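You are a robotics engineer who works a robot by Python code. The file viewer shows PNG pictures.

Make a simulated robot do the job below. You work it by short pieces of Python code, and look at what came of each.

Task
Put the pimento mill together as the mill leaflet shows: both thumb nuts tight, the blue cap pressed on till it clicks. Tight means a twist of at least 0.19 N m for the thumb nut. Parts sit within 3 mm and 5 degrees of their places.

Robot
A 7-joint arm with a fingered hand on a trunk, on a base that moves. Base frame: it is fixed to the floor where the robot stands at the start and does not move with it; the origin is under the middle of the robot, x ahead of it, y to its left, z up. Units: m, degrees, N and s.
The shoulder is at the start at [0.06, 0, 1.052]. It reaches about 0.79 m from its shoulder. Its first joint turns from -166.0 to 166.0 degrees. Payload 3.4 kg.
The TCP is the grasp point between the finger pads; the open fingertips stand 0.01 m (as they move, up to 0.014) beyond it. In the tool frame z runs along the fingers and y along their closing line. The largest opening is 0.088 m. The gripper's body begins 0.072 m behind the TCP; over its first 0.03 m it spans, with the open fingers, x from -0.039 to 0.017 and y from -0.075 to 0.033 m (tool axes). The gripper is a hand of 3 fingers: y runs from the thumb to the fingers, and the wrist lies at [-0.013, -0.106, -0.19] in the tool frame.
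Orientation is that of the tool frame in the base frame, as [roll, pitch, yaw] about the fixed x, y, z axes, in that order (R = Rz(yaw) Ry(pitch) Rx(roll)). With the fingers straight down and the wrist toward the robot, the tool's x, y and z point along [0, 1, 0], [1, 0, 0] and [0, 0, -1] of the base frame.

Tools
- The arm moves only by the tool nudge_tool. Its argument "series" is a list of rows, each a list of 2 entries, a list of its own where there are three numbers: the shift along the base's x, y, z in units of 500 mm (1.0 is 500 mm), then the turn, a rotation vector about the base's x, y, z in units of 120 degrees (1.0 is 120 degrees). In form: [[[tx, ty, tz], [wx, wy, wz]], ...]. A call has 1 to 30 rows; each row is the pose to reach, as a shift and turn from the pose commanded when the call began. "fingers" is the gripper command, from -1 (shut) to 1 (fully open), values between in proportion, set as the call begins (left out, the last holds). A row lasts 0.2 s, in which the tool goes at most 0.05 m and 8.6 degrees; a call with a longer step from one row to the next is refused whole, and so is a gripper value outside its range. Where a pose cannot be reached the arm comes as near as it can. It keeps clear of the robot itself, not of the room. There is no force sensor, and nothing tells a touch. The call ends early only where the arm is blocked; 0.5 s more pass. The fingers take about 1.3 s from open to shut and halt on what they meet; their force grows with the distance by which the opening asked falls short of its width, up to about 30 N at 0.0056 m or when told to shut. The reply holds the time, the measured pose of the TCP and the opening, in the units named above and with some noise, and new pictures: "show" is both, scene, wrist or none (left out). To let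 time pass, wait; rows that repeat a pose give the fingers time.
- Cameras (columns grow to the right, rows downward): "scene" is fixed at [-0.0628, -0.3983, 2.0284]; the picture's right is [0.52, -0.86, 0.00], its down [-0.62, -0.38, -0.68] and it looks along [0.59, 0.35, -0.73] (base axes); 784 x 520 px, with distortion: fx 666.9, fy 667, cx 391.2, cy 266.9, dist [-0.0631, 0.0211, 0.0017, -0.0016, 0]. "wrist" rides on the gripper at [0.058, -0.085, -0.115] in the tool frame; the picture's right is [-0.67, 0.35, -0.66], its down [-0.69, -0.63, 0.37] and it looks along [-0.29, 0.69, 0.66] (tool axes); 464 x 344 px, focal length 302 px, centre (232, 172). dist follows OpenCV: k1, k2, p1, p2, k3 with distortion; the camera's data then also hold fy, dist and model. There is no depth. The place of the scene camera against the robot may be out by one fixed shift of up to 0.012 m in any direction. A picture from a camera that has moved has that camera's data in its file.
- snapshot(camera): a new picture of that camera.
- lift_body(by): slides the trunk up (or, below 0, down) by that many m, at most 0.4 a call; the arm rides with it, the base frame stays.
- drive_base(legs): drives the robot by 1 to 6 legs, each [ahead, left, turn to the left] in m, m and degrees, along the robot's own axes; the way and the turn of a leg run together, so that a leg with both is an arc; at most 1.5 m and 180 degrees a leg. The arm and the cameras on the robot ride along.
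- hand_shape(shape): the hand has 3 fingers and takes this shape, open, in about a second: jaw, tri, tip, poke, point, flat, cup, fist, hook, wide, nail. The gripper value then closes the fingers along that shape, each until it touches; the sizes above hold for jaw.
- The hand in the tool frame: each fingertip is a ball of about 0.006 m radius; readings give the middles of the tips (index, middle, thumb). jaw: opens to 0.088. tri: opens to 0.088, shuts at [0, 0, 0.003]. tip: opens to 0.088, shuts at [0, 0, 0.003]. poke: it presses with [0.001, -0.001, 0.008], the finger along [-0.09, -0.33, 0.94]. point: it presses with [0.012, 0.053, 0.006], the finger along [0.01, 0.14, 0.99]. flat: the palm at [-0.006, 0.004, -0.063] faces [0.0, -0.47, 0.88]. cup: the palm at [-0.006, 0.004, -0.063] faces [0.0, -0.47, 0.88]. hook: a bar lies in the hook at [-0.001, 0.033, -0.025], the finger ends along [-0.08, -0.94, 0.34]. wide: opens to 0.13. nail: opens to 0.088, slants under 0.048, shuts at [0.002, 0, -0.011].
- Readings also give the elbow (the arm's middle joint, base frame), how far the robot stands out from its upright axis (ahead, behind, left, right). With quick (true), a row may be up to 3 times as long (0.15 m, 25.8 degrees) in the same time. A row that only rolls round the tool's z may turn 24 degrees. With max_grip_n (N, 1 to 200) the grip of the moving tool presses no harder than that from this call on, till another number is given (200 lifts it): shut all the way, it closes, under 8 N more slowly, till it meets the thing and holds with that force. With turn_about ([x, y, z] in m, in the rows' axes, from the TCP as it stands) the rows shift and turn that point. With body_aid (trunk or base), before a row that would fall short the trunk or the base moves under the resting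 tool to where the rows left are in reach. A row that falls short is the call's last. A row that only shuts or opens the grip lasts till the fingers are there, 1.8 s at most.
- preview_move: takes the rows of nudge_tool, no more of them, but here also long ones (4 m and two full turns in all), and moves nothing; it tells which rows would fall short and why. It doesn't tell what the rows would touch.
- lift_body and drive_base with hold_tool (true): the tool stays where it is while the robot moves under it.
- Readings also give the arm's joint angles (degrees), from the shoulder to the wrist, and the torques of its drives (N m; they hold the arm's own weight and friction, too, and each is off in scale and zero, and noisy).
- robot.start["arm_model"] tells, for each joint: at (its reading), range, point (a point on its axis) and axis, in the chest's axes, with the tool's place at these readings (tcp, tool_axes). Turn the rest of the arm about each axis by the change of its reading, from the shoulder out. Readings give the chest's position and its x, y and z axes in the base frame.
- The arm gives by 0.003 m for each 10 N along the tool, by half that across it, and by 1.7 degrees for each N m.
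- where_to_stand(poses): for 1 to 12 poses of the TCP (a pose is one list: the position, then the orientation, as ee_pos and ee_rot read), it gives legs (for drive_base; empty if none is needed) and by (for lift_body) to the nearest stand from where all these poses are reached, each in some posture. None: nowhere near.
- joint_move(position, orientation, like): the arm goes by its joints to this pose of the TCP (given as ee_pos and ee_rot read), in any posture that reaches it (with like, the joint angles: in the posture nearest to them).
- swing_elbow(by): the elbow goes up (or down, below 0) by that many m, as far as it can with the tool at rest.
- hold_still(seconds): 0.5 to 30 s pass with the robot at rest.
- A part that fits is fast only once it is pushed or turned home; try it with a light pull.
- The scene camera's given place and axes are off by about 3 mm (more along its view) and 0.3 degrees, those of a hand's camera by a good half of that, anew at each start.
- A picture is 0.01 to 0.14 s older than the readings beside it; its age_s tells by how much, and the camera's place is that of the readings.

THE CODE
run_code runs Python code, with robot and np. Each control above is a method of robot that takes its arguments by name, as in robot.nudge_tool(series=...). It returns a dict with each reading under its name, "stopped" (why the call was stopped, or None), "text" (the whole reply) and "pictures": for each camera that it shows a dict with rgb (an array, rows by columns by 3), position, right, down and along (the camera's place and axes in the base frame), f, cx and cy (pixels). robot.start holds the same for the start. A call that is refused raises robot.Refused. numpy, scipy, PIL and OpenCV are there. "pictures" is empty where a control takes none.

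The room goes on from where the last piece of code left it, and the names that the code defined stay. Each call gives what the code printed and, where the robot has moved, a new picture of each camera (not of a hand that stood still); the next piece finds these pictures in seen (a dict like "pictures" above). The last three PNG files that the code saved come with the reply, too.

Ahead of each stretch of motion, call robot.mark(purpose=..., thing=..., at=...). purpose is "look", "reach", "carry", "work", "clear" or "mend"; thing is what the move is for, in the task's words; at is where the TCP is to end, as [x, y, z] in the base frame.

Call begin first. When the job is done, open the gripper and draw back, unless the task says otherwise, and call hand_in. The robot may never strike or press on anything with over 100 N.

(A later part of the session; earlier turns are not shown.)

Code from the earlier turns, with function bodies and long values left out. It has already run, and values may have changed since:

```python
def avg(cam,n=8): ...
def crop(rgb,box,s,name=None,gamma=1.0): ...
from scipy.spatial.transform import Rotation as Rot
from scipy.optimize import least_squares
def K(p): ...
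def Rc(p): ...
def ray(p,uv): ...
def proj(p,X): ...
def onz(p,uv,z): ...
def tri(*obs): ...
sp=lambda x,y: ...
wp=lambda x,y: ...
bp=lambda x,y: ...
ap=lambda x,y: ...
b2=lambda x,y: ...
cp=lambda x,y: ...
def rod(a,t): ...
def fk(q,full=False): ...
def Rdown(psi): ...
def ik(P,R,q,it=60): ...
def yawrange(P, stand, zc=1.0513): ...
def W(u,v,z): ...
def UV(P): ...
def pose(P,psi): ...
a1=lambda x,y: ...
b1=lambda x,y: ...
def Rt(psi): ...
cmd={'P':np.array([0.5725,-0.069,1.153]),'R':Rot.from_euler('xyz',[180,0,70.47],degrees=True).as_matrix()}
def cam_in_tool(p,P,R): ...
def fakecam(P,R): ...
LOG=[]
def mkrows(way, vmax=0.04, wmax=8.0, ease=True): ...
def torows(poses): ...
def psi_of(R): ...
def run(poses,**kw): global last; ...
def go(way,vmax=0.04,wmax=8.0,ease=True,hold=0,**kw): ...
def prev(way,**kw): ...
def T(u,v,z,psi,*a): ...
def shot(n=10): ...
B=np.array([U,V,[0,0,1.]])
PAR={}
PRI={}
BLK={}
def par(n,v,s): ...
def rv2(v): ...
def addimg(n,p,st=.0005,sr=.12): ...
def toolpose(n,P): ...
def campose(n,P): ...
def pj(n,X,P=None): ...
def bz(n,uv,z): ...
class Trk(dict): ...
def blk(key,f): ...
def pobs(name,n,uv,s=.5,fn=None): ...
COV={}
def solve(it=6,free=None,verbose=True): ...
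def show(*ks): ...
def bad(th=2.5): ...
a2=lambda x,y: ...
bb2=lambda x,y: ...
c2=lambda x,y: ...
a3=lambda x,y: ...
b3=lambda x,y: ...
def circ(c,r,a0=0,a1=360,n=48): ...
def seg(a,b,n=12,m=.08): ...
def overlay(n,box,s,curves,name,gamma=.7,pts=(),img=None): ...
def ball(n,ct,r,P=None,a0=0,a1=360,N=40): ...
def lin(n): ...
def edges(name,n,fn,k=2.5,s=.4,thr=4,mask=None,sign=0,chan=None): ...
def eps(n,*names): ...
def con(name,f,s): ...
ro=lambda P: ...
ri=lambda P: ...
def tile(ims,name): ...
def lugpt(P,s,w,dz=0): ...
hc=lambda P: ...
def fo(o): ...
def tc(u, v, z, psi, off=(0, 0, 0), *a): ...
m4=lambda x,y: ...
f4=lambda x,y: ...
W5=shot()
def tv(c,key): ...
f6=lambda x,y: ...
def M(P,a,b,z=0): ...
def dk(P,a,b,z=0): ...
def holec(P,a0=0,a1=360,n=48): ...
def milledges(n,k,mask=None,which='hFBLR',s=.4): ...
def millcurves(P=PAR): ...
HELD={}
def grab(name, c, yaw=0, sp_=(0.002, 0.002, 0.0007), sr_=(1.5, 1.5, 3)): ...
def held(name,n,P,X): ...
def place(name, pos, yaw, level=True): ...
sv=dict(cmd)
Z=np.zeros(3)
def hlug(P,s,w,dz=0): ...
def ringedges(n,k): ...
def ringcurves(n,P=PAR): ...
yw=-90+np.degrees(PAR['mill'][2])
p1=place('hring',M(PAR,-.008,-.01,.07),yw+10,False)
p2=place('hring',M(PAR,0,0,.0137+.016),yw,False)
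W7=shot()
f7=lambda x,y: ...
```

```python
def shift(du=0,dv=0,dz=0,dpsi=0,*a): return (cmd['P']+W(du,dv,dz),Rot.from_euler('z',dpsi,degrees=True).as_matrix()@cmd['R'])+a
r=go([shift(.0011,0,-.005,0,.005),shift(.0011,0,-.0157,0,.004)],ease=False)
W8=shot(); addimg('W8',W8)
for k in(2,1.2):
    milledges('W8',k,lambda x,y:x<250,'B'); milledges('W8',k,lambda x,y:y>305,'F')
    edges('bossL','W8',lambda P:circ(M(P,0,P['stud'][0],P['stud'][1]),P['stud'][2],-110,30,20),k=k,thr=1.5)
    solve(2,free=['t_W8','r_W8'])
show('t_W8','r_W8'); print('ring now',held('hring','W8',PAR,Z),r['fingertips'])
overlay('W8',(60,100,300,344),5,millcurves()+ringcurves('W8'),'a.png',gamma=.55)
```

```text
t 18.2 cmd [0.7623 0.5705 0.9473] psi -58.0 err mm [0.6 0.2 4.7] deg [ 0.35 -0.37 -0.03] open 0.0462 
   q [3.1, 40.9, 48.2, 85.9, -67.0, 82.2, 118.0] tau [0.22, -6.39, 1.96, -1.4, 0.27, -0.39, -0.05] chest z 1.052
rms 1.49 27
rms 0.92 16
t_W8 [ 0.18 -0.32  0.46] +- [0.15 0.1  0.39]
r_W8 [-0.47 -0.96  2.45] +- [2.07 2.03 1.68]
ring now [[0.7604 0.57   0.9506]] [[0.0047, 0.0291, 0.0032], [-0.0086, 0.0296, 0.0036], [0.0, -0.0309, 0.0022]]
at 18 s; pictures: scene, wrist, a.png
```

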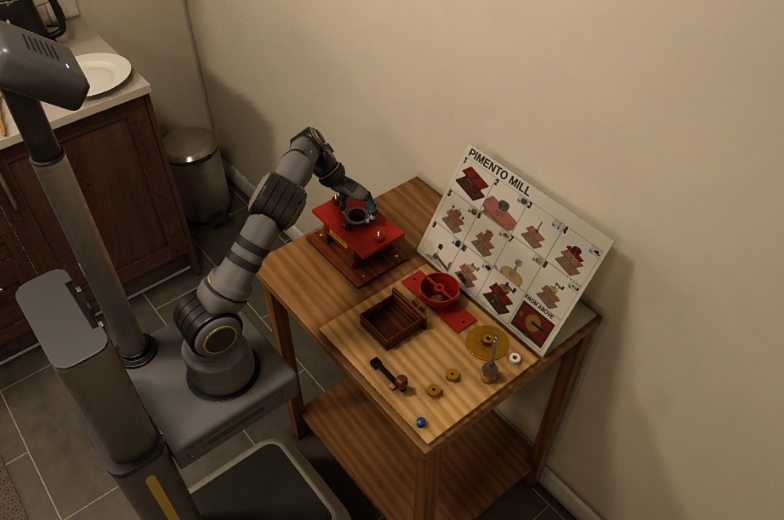

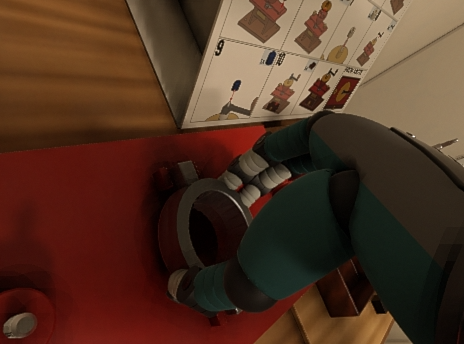

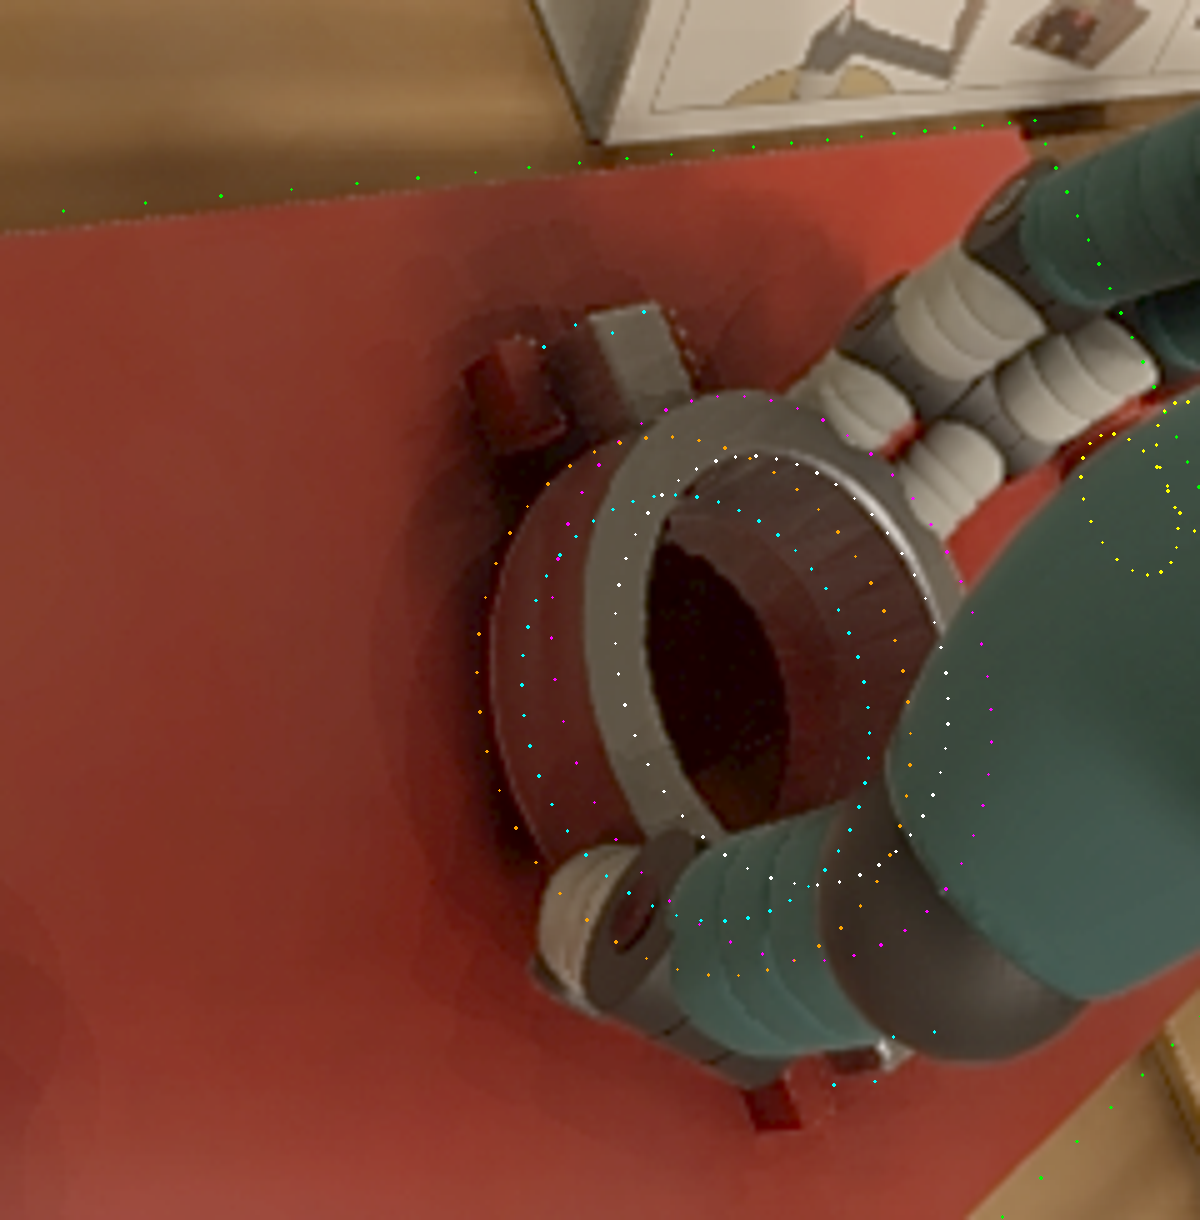

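```python
def loosen(n,st=.004,sr=.5,t0=None):
    PRI['t_'+n]=(np.zeros(3) if t0 is None else np.array(t0,float),np.full(3,st)); PRI['r_'+n]=(np.zeros(3),np.full(3,np.radians(sr)))
    if t0 is not None: PAR['t_'+n][:]=t0
loosen('W8',.002,.4,[0,0,.004])
pobs('sLtop','W8',(25.5,323.5),1.5,lambda P:M(P,0,P['stud'][0],P['stud'][3]))
pobs('dBR','W8',(60+1020/5,100+127/5),.7)
for k in(4,2.5,1.5,1.2):
    milledges('W8',k,lambda x,y:x<250,'B'); milledges('W8',k,lambda x,y:y>305,'F')
    edges('bossL','W8',lambda P:circ(M(P,0,P['stud'][0],P['stud'][1]),P['stud'][2],-110,30,20),k=k,thr=1.5)
    solve(2,free=['t_W8','r_W8'])
show('t_W8','r_W8')
def regrab(new,old,sp_=.002,sr_=4):
    HELD[new]=HELD[old]; par(new+'_t',PAR[old+'_t'],sp_); par(new+'_r',PAR[old+'_r'],np.radians(sr_))
regrab('h2','hring')
def ringedges2(h,n,k):
    edges('hro',n,lambda P:held(h,n,P,circ(Z,P['ringr'][0],55,78,6)),k=k)
    edges('hro2',n,lambda P:held(h,n,P,circ(Z,P['ringr'][0],100,200,20)),k=k,mask=lambda x,y:y<260)
    edges('hri',n,lambda P:held(h,n,P,circ(Z,P['ringr'][1],50,200,30)),k=k,mask=lambda x,y:y<260)
    edges('hrb',n,lambda P:held(h,n,P,circ([0,0,-P['ringh'][0]],P['ringr'][0],115,185,20)),k=k)
    edges('hle',n,lambda P:held(h,n,P,seg(hlug(P,1,1),hlug(P,1,-1),6,.15)),k=k)
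f8=lambda x,y:(60+x/5,100+y/5)
pobs('l1','W8',f8(658,303),.5,lambda P:held('h2','W8',P,hlug(P,1,1))); pobs('l2','W8',f8(587,316),.5,lambda P:held('h2','W8',P,hlug(P,1,-1)))
PAR['h2_r'][1]+=0; solve(3,free=['h2_t','h2_r'])
for k in(6,4,2,1.2):
    ringedges2('h2','W8',k); solve(3,free=['h2_t','h2_r'])
show('h2_t'); print(np.degrees(PAR['h2_r']))
X=held('h2','W8',PAR,[[0,0,0],[0,0,-.021]]); print(X,M(PAR,0,0)); print('axis',(X[0]-X[1])/.021)
def ringcurves(n,h='hring',P=PAR): return [held(h,n,P,x) for x in(circ(Z,P['ringr'][0]),circ(Z,P['ringr'][1]),circ([0,0,-P['ringh'][0]],P['ringr'][0]),[hlug(P,s,w,dz) for s in(1,-1) for w in(1,-1) for dz in(0,-.006)])]
overlay('W8',(0,100,300,344),4.5,millcurves()+ringcurves('W8','h2'),'a.png',gamma=.55,pts=eps('W8'))
```

```text
rms 0.86 46
rms 0.77 46
rms 0.62 45
rms 0.6 46
t_W8 [-0.32  0.42  4.56] +- [0.13 0.08 0.15]
r_W8 [ 4.84 -0.47 -0.48] +- [3.05 3.41 1.39]
rms 0.15 4
rms 1.06 81
rms 0.6 82
rms 0.52 82
rms 0.53 82
h2_t [-1.39 -3.26 -7.44] +- [0.18 0.49 0.75]
[ 5.2023  5.2227 -0.3011]
[[0.759  0.5729 0.9593]
 [0.7597 0.5756 0.9385]] [0.7599 0.5701 0.936 ]
axis [-0.0292 -0.1298  0.9911]
at 18 s; pictures: a.png
```

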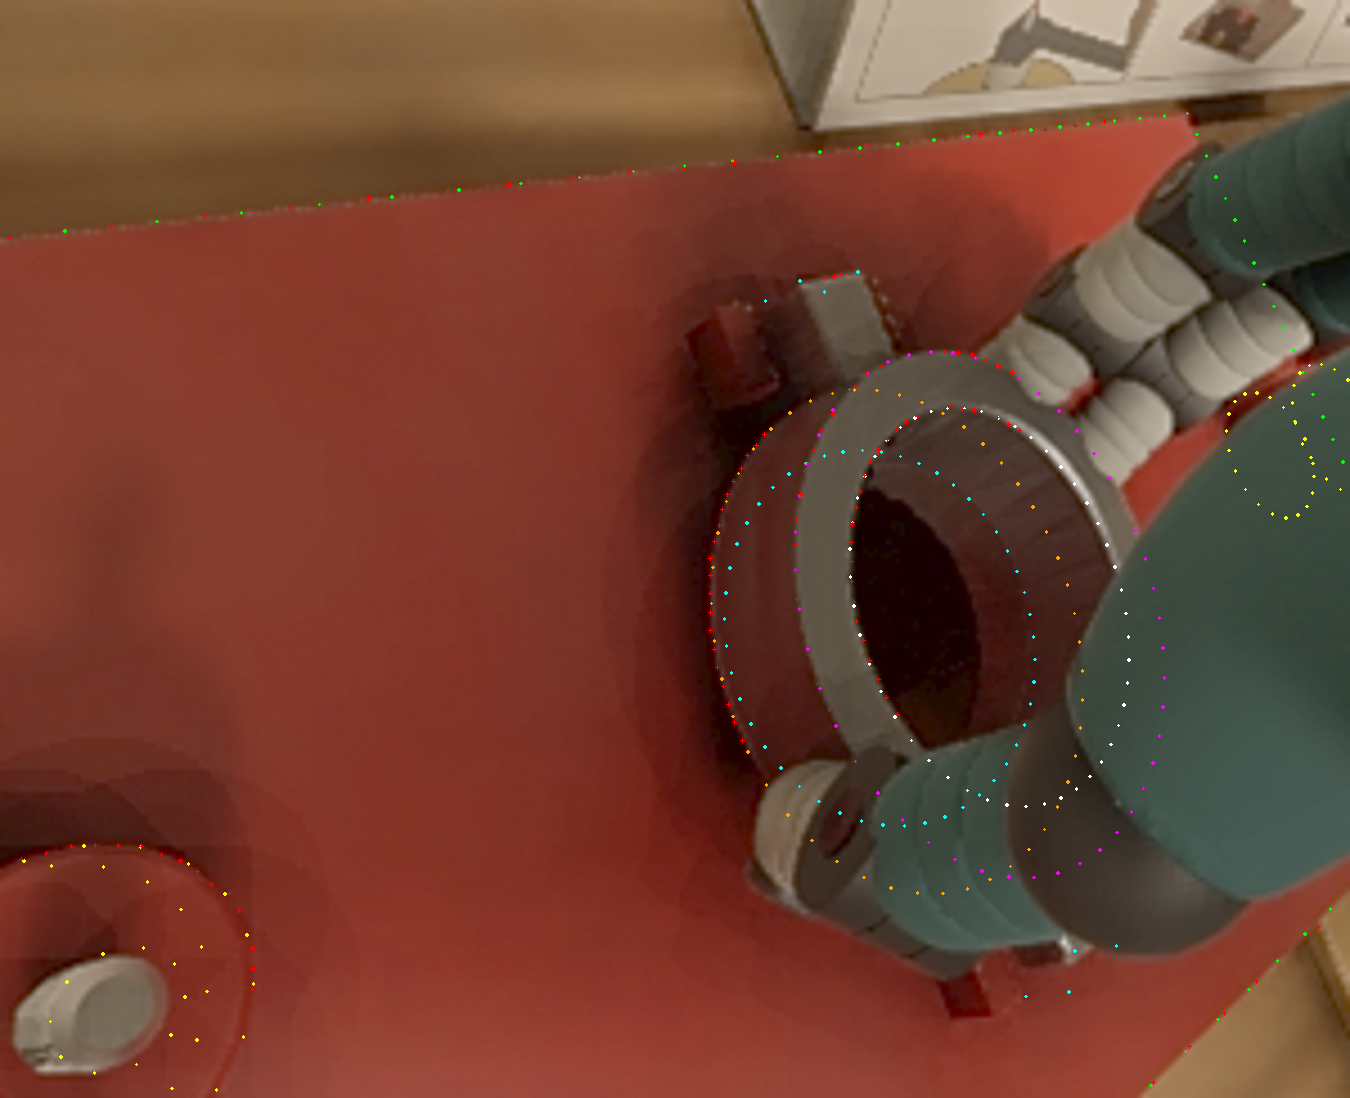

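```python
par('rbot',[.0215,.017],[.006,.004])
for k in(4,2,1.5):
    for n in('W1','W2','W3','W4'):
        a=(-60,70) if n!='W4' else(-40,80)
        edges('rbot',n,lambda P:circ(P['ring']-[0,0,P['rbot'][0]],P['rbot'][1],*a,24),k=k if n in('W3','W4') else k/2)
    solve(3,free=['rbot'])
show('rbot','ring','zpl')
S8=avg('scene',16); addimg('S8',S8)
tile([overlay(n,(int(c[0]-w),int(c[1]-w),int(c[0]+w),int(c[1]+w)),300/w,[circ(PAR['ring']-[0,0,PAR['rbot'][0]],PAR['rbot'][1])],None,pts=eps(n,'rbot')) for n,w in(('W2',42),('W3',55),('W4',60)) for c in pj(n,PAR['ring'])],'a.png')
tile([overlay('S8',(332,190,382,240),16,ringcurves('W8','h2')[:2]+[holec(PAR)],None),crop(S8['rgb'],(332,190,382,240),16,None,.6)],'b.png')
crop(W8['rgb'],(140,140,280,344),6,'c.png',.5)
```

```text
rms 0.67 96
rms 0.61 96
rms 0.64 93
rbot [23.68 19.86] +- [0.35 0.2 ]
ring [659.35 199.49 873.48] +- [0.64 0.38 0.91]
zpl [854.4] +- [1.31]
at 18 s; pictures: a.png, b.png, c.png
```

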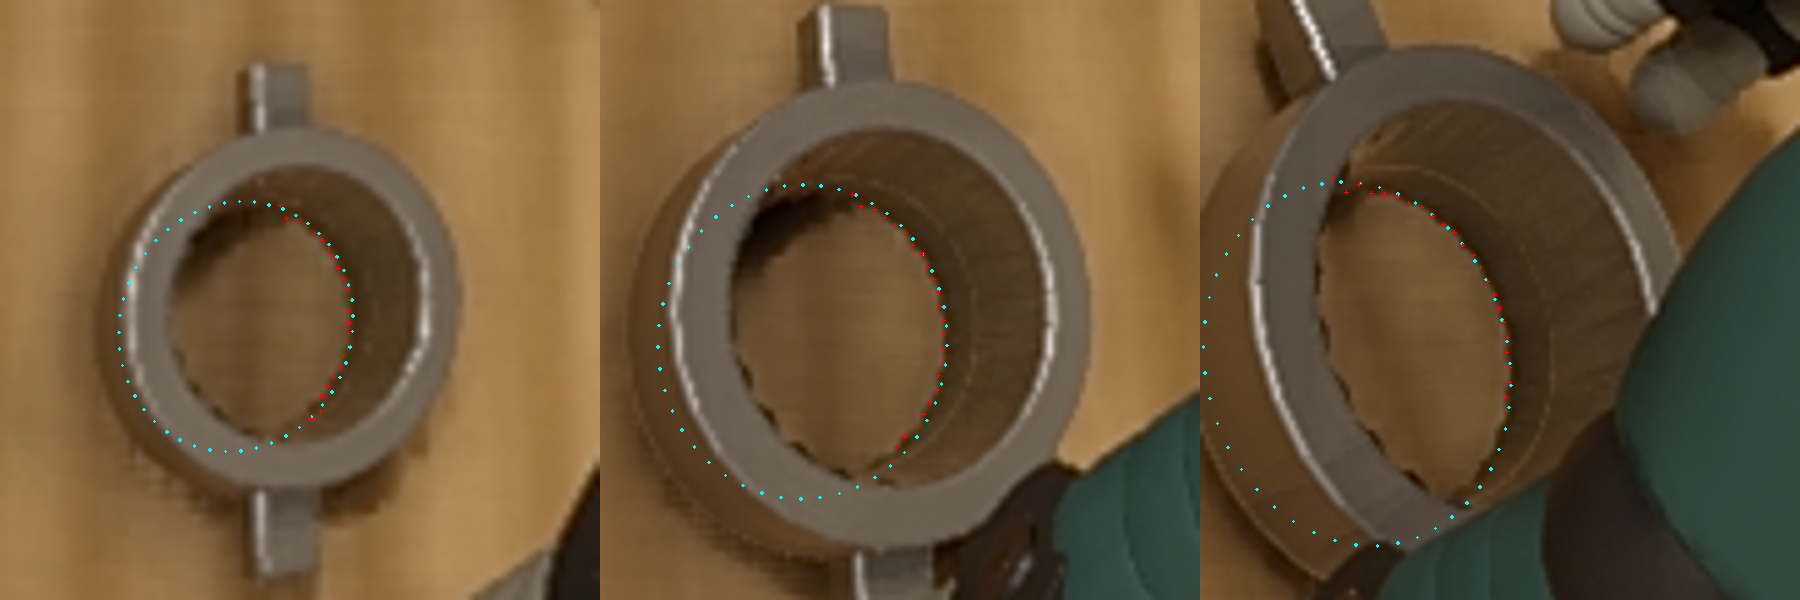

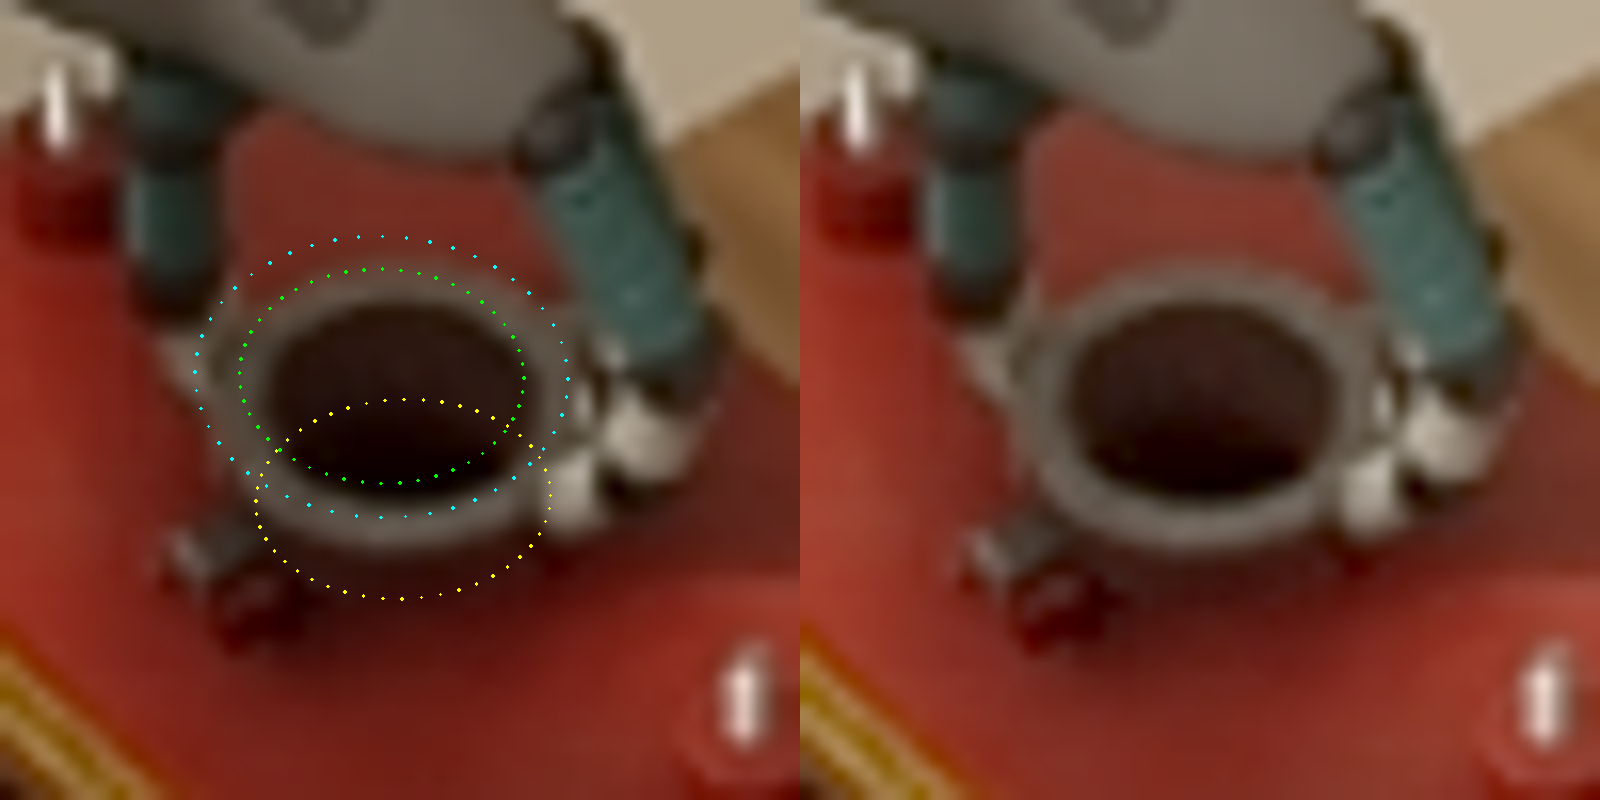

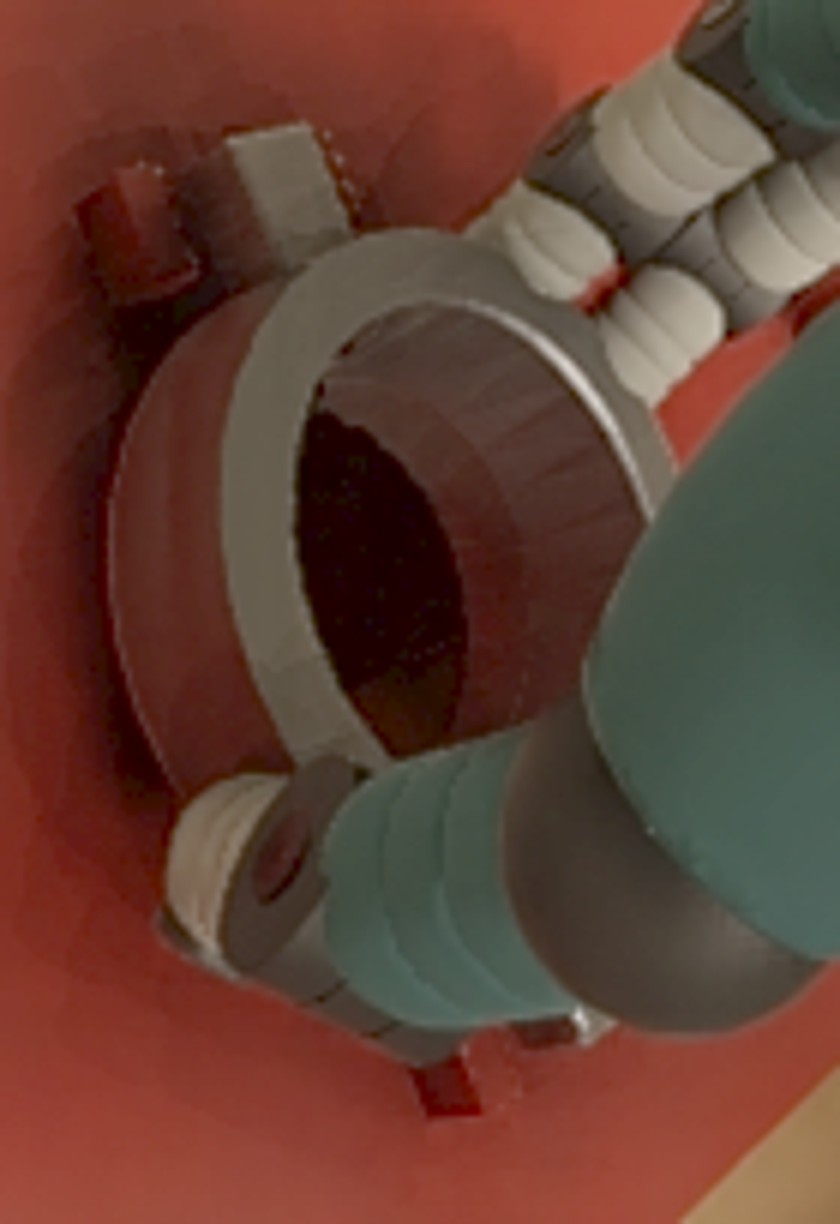

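```python
PRI['h2_t']=(PRI['h2_t'][0],np.full(3,.004))
BLK.pop(('hro2','W8'),None)
def sring(h,n,ns,k):
    edges('sri',ns,lambda P:held(h,n,P,circ(Z,P['ringr'][1]-P['sdr'][0],0,360,32)),k=k,s=.2,sign=0)
par('sdr',[0],.001)
pobs('sc','S8',(332+404/16,190+400/16),.15,lambda P:held('h2','W8',P,Z))
fr=['h2_t','h2_r','sdr']
solve(3,free=fr); BLK.pop(('sc','S8'))
for k in(1.2,1,1):
    ringedges2('h2','W8',1.5); BLK.pop(('hro2','W8'),None); sring('h2','W8','S8',k); solve(3,free=fr)
show('h2_t','sdr'); print(np.degrees(PAR['h2_r']))
X=held('h2','W8',PAR,[[0,0,0],[0,0,-.0237]]); print(X,M(PAR,0,0)); print('axis',(X[0]-X[1])/.0237)
tile([overlay('S8',(332,190,382,240),14,ringcurves('W8','h2')[:2],None,pts=eps('S8')),overlay('W8',(140,150,280,330),4.5,ringcurves('W8','h2'),None,pts=eps('W8'),gamma=.5),overlay('S0',(340,205,375,240),16,[holec(PAR)],None,pts=eps('S0'))],'a.png')
```

```text
rms 0.77 67
rms 1.0 96
rms 0.93 91
rms 0.93 93
h2_t [-1.72 -2.09 -5.75] +- [0.08 0.15 0.21]
sdr [-0.99] +- [0.22]
[ 5.0412  5.667  -0.3643]
[[0.7594 0.5717 0.9576]
 [0.7603 0.5748 0.9341]] [0.7599 0.5701 0.936 ]
axis [-0.0372 -0.1316  0.9906]
at 18 s; pictures: a.png
```

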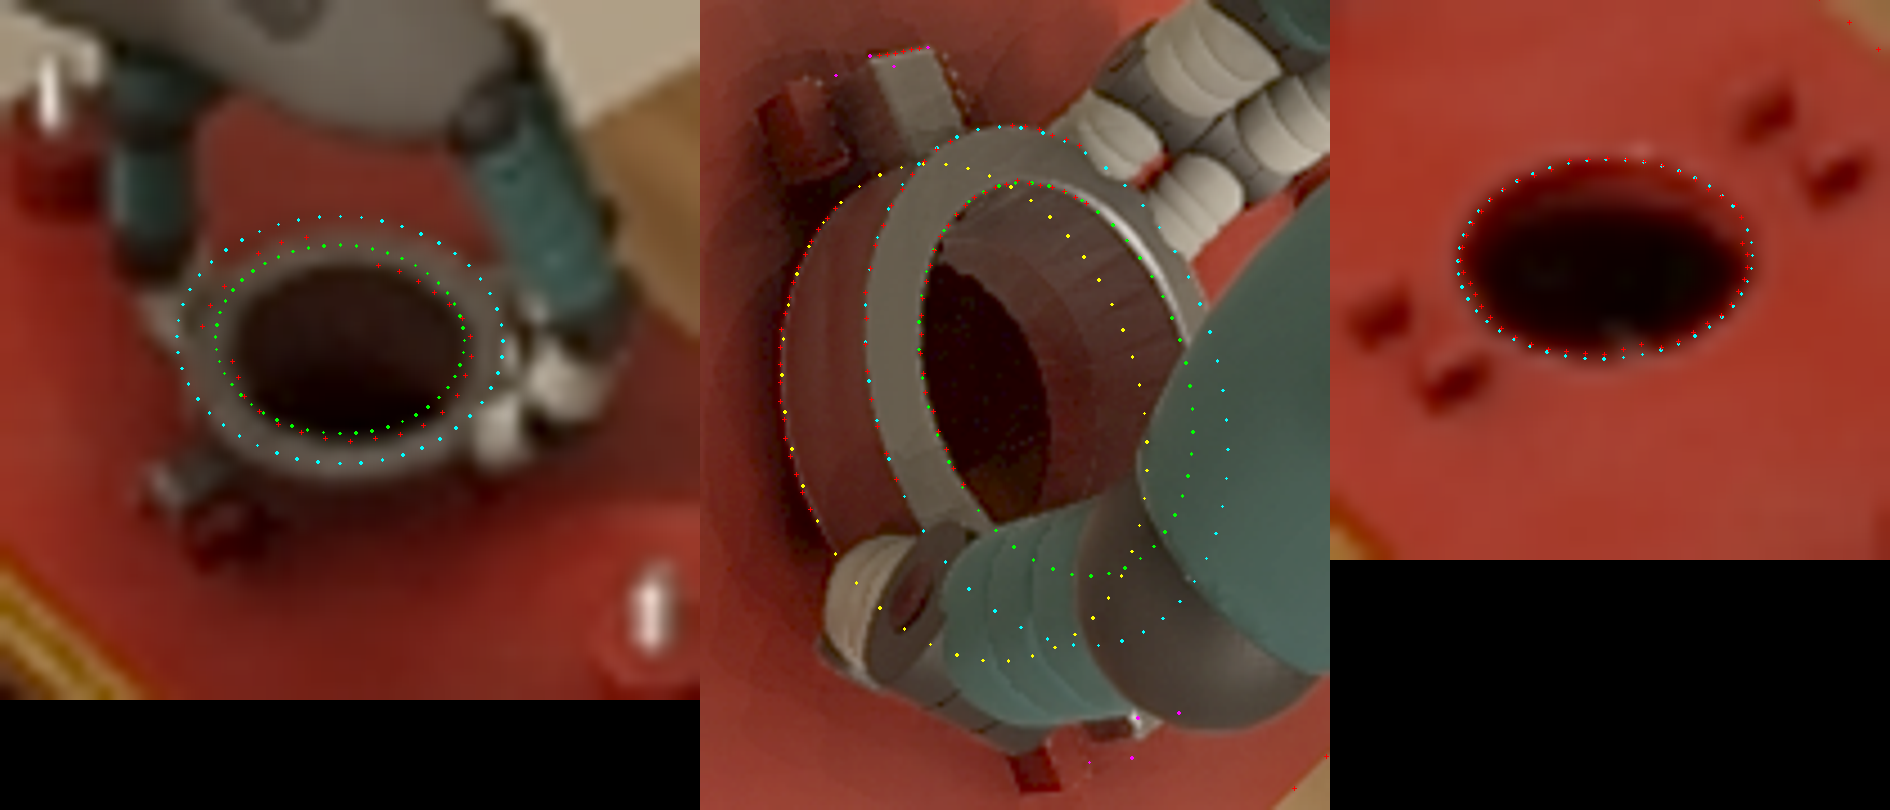

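```python
BLK.pop(('sri','S8'))
pobs('sc','S8',(332+404/16,190+399/16),.03,lambda P:held('h2','W8',P,Z))
def solve_plain(free,it=6):
    x0=np.concatenate([PAR[k] for k in free]); bl=[f for f,us in BLK.values() if any(k in us for k in free)]
    def fun(x):
        i=0
        for k in free: n=len(PAR[k]); PAR[k][:]=x[i:i+n]; i+=n
        return np.concatenate([f(PAR) for f in bl]+[(PAR[k]-PRI[k][0])/PRI[k][1] for k in free])
    s=least_squares(fun,x0,x_scale=1e-3,diff_step=None); r=fun(s.x); print('rms',np.sqrt(np.mean(r**2)).round(2))
for k in(2.5,2,1.5):
    solve_plain(['h2_t','h2_r']); ringedges2('h2','W8',k); BLK.pop(('hro2','W8'),None)
solve_plain(['h2_t','h2_r'])
show('h2_t'); print(np.degrees(PAR['h2_r']),BLK[('sc','S8')][0](PAR)*.03)
X=held('h2','W8',PAR,[[0,0,0],[0,0,-.0237]]); print(X,M(PAR,0,0)); print('axis',(X[0]-X[1])/.0237)
cv=ringcurves('W8','h2')+[held('h2','W8',PAR,circ([0,0,-.0237],.01986))]
tile([overlay('S8',(332,190,382,240),14,cv[:2]+cv[3:4],None),overlay('W8',(140,150,280,330),6,cv,None,gamma=.5)],'a.png')
```

```text
rms 1.59
rms 1.56
rms 1.57
rms 1.45
h2_t [-1.96 -0.05 -3.91] +- [0.08 0.15 0.21]
[4.895  3.9564 0.432 ] [-0.1674  0.0759]
[[0.7603 0.5698 0.9558]
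 [0.7606 0.5725 0.9322]] [0.7599 0.5701 0.936 ]
axis [-0.0141 -0.1136  0.9934]
at 18 s; pictures: a.png
```

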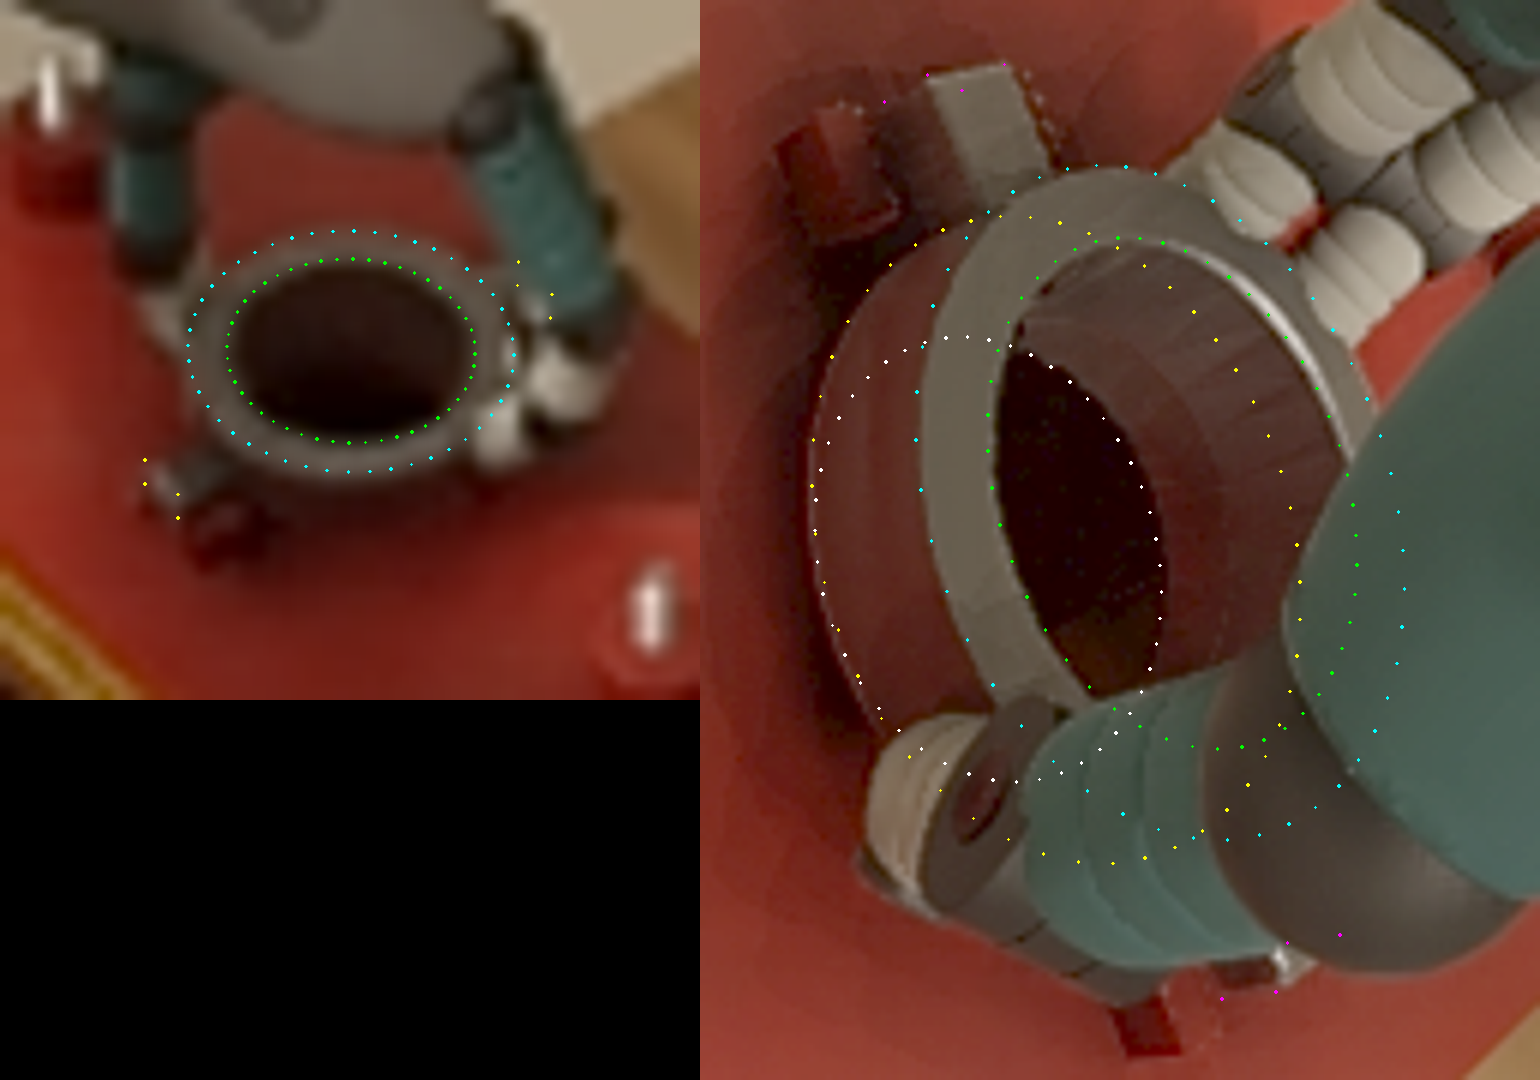

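```python
robot.mark(purpose='mend',thing='grinding ring',at=W(.762,.567,.947).tolist())
r=go([shift(0,-.0008,.0035,0,.004),shift(0,-.0033,.0035,0,.0015)],ease=False)
W9=shot(); addimg('W9',W9); loosen('W9',.002,.3); S9=avg('scene',12); addimg('S9',S9)
def fitpose(n,ks=(4,2.5,1.5,1.2)):
    for k in ks:
        milledges(n,k,lambda x,y:x<250,'B'); milledges(n,k,lambda x,y:y>305,'F')
        edges('bossL',n,lambda P:circ(M(P,0,P['stud'][0],P['stud'][1]),P['stud'][2],-110,30,20),k=k,thr=1.5)
        solve(2,free=['t_'+n,'r_'+n],verbose=False)
    show('t_'+n,'r_'+n)
fitpose('W9'); print(r['fingertips'])
regrab('h3','h2',.002,3)
for k in(4,2.5,1.5):
    ringedges2('h3','W9',k); BLK.pop(('hro2','W9'),None); solve(3,free=['h3_t','h3_r'])
show('h3_t'); print(np.degrees(PAR['h3_r']))
X=held('h3','W9',PAR,[[0,0,0],[0,0,-.0237]]); print(X,M(PAR,0,0)); print('axis',(X[0]-X[1])/.0237)
cv=ringcurves('W9','h3')+[held('h3','W9',PAR,circ([0,0,-.0237],.01986))]
tile([overlay('S9',(332,190,382,240),14,cv[:2]+cv[3:4],None),overlay('W9',(140,150,280,330),6,cv,None,gamma=.5)],'a.png')
```

```text
t 19.0 cmd [0.7623 0.5672 0.9508] psi -58.0 err mm [0.6 2.1 1.2] deg [ 0.24 -0.2  -0.03] open 0.0456 
   q [3.5, 40.6, 48.1, 86.5, -66.8, 81.9, 117.9] tau [2.18, -11.34, 0.98, -3.53, -0.91, 0.74, -0.01] chest z 1.0516
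t_W9 [-0.56  0.63  0.09] +- [0.15 0.09 0.15]
r_W9 [ 6.7  -3.98  0.56] +- [3.64 4.03 1.56]
[[0.0046, 0.0287, 0.0038], [-0.0089, 0.0289, 0.0039], [0.0021, -0.0321, 0.0026]]
rms 1.11 60
rms 0.64 62
rms 0.41 61
h3_t [-0.18 -3.95 -6.84] +- [0.21 0.5  0.82]
[4.4326 2.1496 0.1535]
[[0.7594 0.571  0.9577]
 [0.7593 0.5732 0.9341]] [0.7599 0.5701 0.936 ]
axis [ 0.0052 -0.0921  0.9957]
at 19 s; pictures: scene, wrist, a.png
```

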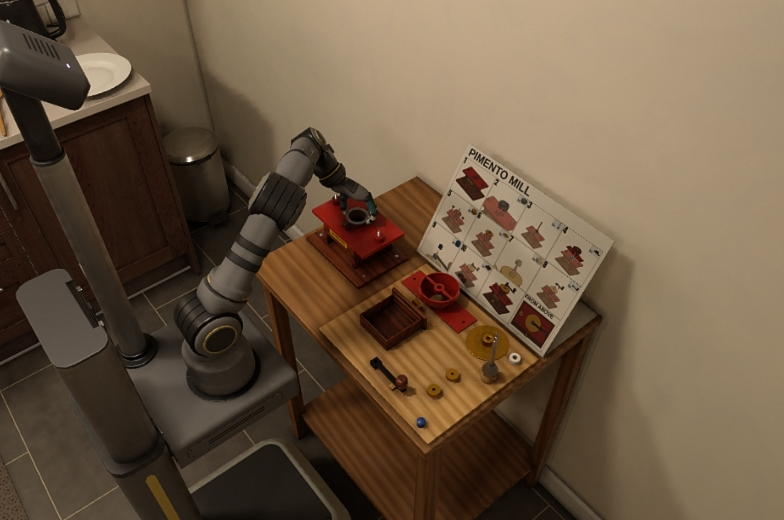

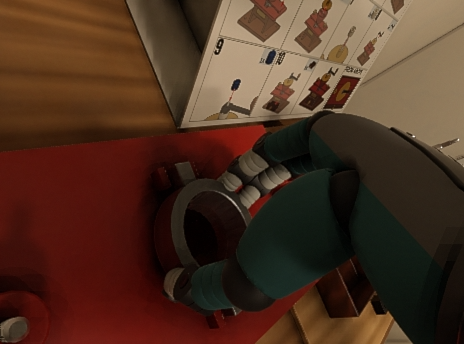

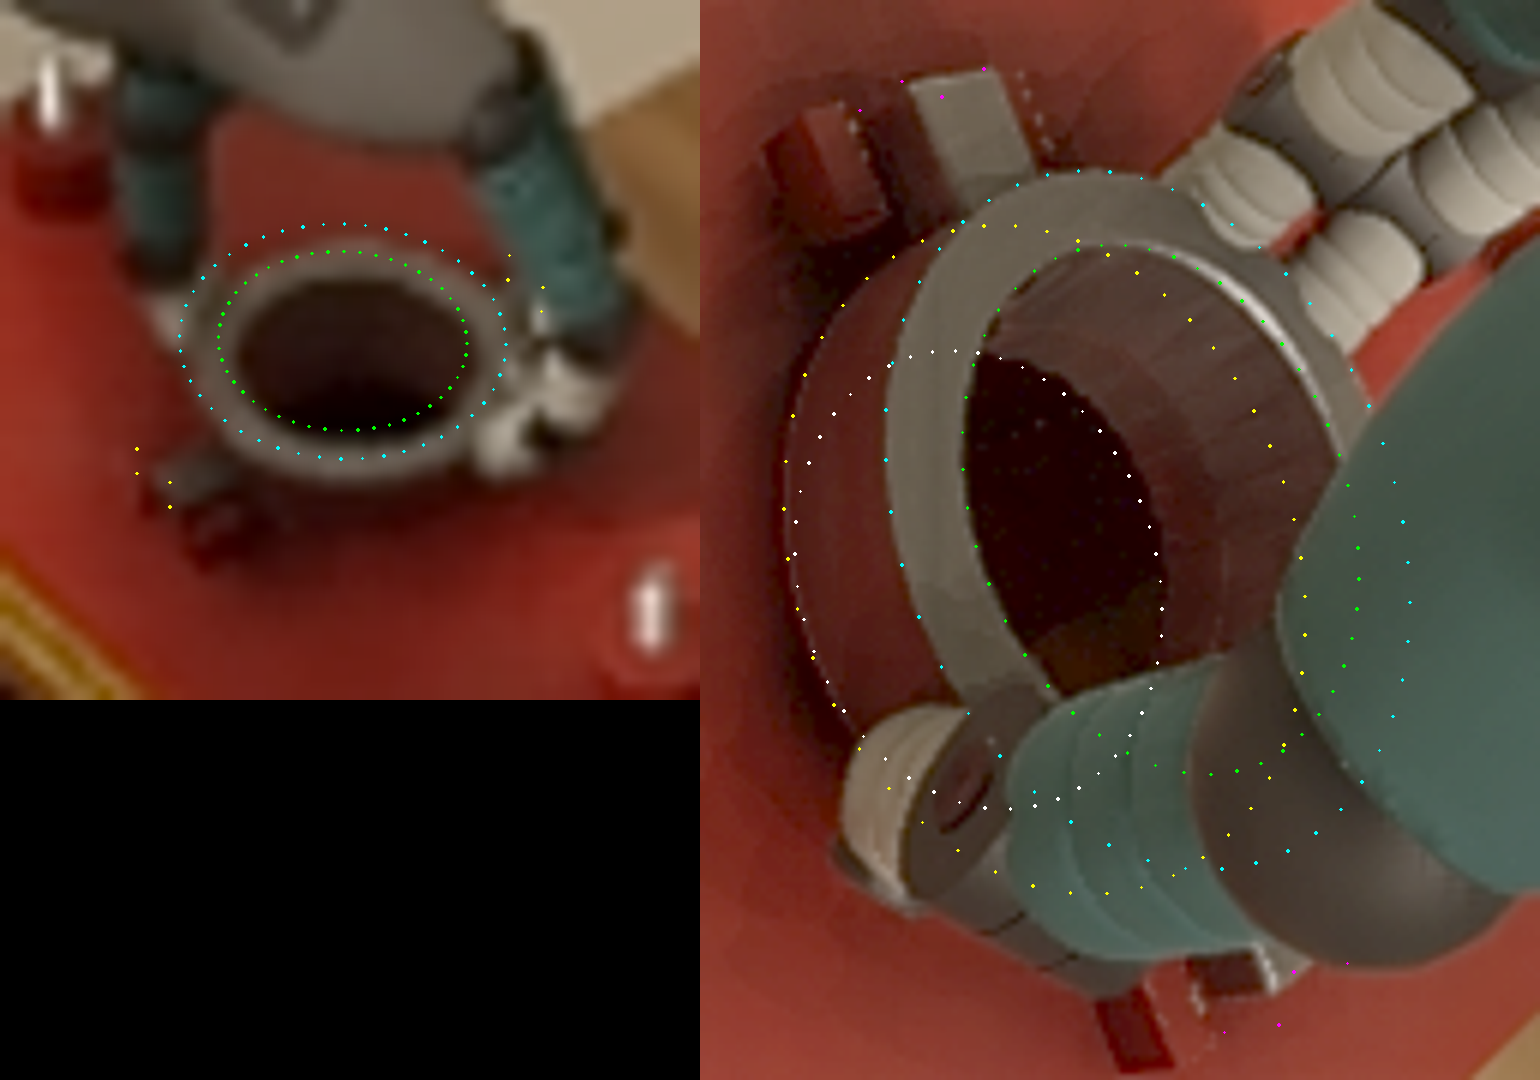

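```python
r=go([shift(0,.001,-.002,0,.002),shift(0,.002,-.0045,0,.002)],ease=False)
print(r['fingertips'])
robot.mark(purpose='clear',thing='grinding ring',at=W(.762,.569,.947).tolist())
r=go([shift()],fingers=fo(.070))
W10=shot(); addimg('W10',W10); loosen('W10',.001,.2); S10=avg('scene',12); addimg('S10',S10); fitpose('W10')
def seated(P): 
    c=M(P,0,0,.0135); return [circ(c,P['ringr'][0]),circ(c,P['ringr'][1]),circ(M(P,0,0,0),P['ringr'][0]),[M(P,s*.0397,w*.00475,.0064) for s in(1,-1) for w in(1,-1)]]
tile([overlay('S10',(332,190,382,240),14,seated(PAR)[:2],None),overlay('W10',(140,150,280,330),6,seated(PAR),None,gamma=.5)],'a.png')
```

```text
t 20.1 cmd [0.7623 0.5692 0.9463] psi -58.0 err mm [1.1 0.3 0.8] deg [-0.03 -0.14 -0.13] open 0.0457 
   q [2.9, 41.1, 47.6, 86.3, -67.2, 82.0, 118.4] tau [0.86, -9.92, 2.26, -3.59, -0.45, 0.26, 0.01] chest z 1.0518
[[0.0046, 0.0287, 0.0038], [-0.0089, 0.0289, 0.0039], [0.001, -0.0326, 0.0019]]
t 21.4 cmd [0.7623 0.5692 0.9463] psi -58.0 err mm [0.8 0.1 1. ] deg [ 0.11 -0.17 -0.03] open 0.0709 
   q [3.1, 41.0, 47.7, 86.5, -67.2, 81.7, 118.3] tau [0.2, -10.66, 2.87, -3.97, -0.38, 0.15, 0.06] chest z 1.0518
t_W10 [-0.22 -0.5   0.82] +- [0.1  0.08 0.14]
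r_W10 [ 2.43 -1.38  1.21] +- [2.71 2.85 1.24]
at 21 s; pictures: scene, wrist, a.png
```

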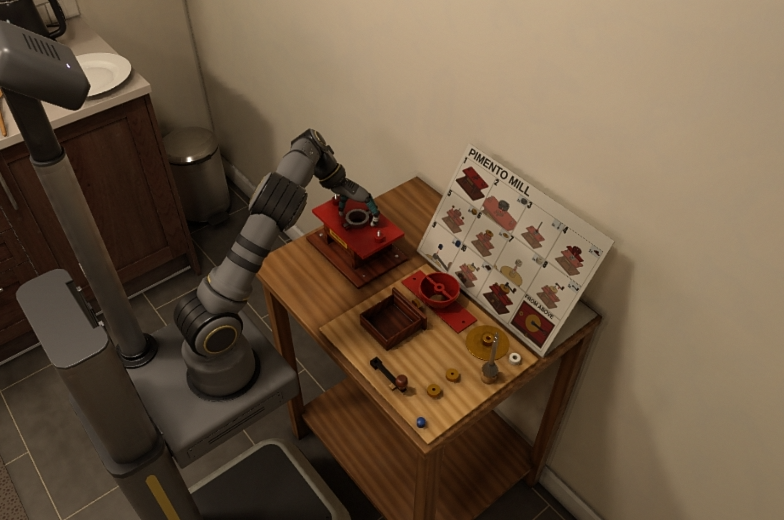

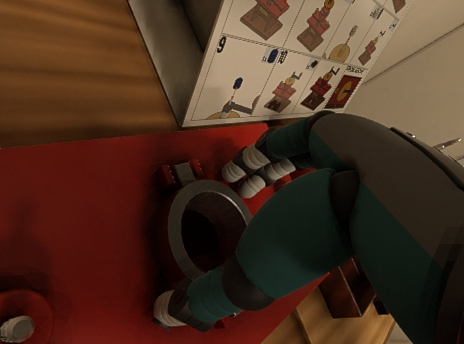

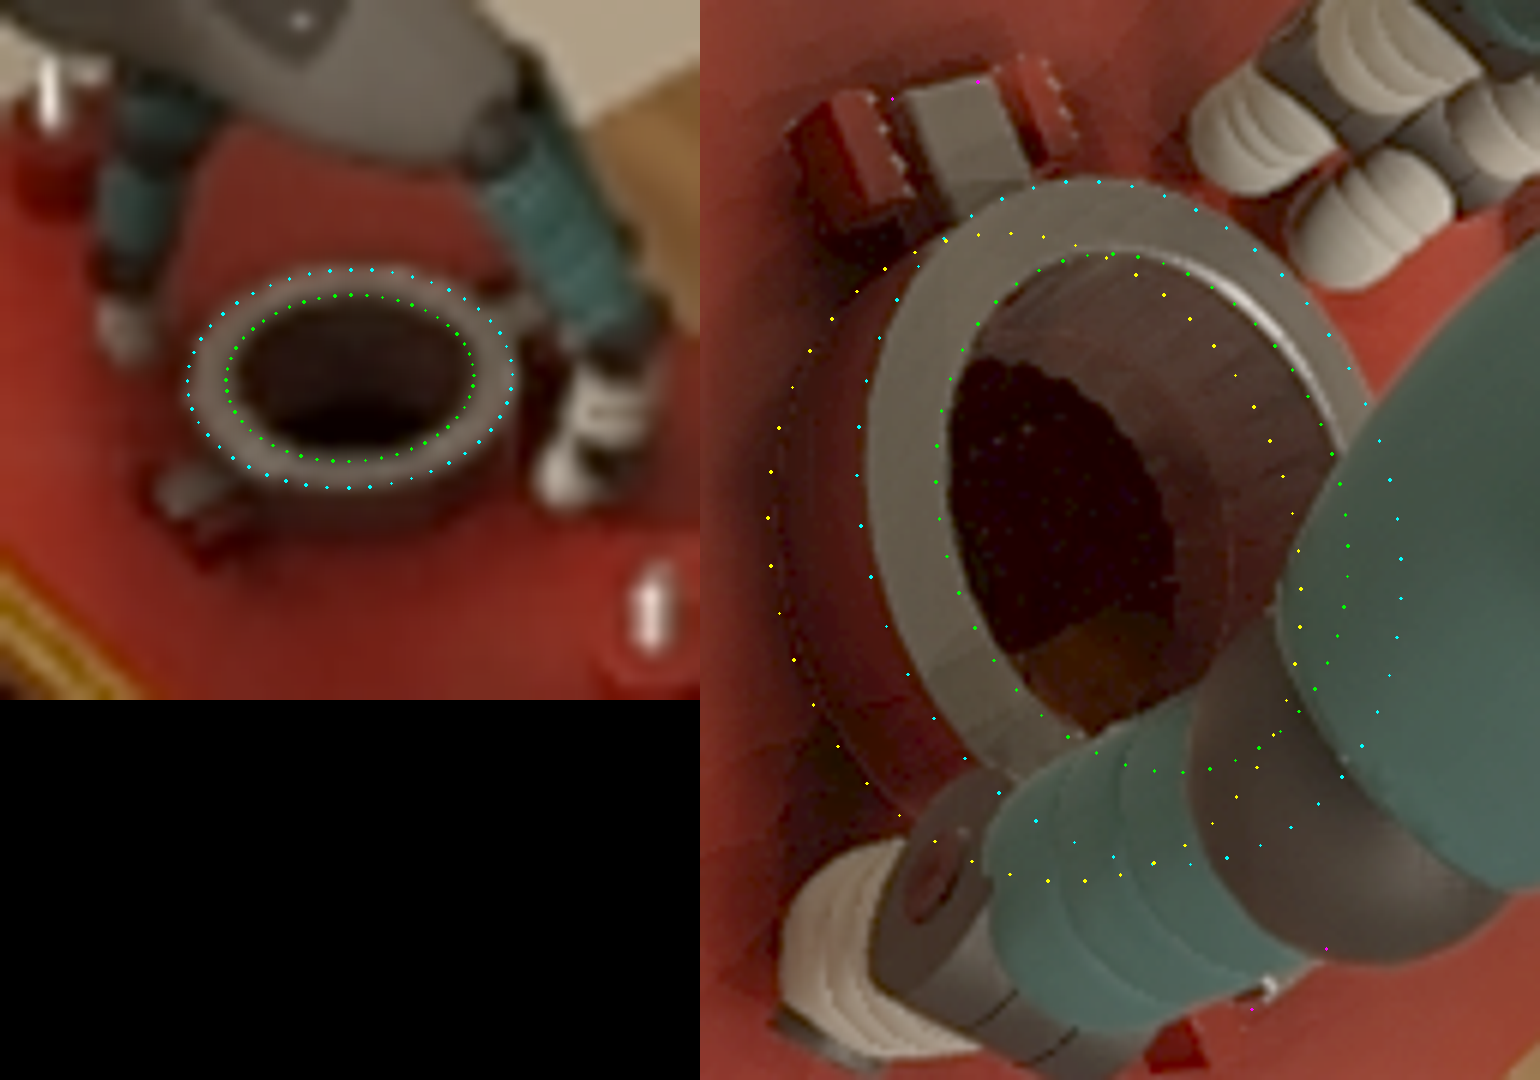

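```python
sk=dict(top=(.7346,.085,1.002),cone=(.7346,.085,.89),spacer=(.808,.082,.863),lid=(.797,.151,.87),nutA=(.62,.13,.864),nutB=(.676,.135,.864))
for c in [(.71,.085,1.05,0),(.72,.1,1.045,0),(.7346,.085,.98,0)]: tv(c,sk)
way=[T(.762,.569,.99,-58,.025),T(.75,.5,1.04,-45),T(.72,.1,1.045,0)]
prev(way+[T(.7346,.085,.97,0)])
robot.mark(purpose='reach',thing='shaft with the grinding cone',at=W(.7346,.085,.975).tolist())
r=go(way,vmax=.045)
W11=shot(); addimg('W11',W11)
crop(W11['rgb'],(60,170,250,330),7,'a.png',.6)
```

```text
(0.71, 0.085, 1.05, 0) {'top': (187, 218), 'cone': (118, 250), 'spacer': (150, 204), 'lid': (97, 166), 'nutA': (-57, 357), 'nutB': (9, 279)}
(0.72, 0.1, 1.045, 0) {'top': (201, 242), 'cone': (127, 269), 'spacer': (157, 218), 'lid': (104, 181), 'nutA': (-51, 386), 'nutB': (16, 301)}
(0.7346, 0.085, 0.98, 0) {'top': (248, 216), 'cone': (137, 259), 'spacer': (171, 201), 'lid': (108, 152), 'nutA': (-109, 421), 'nutB': (-7, 300)}
every row is in reach
fingertips at the last pose, as now bent (base frame): [[0.761, -0.174, 0.967], [0.757, -0.188, 0.966], [0.682, -0.151, 0.967]]
t 25.5 cmd [0.72  0.1   1.045] psi 0.0 err mm [2.5 1.2 1. ] deg [ 0.1 -0.2 -0.4] open 0.0706 
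   q [81.5, 35.0, 52.7, 76.8, -4.6, 50.4, -39.5] tau [0.57, -10.25, 3.28, -4.12, 0.33, -0.45, 0.01] chest z 1.0518
at 25 s; pictures: scene, wrist, a.png
```

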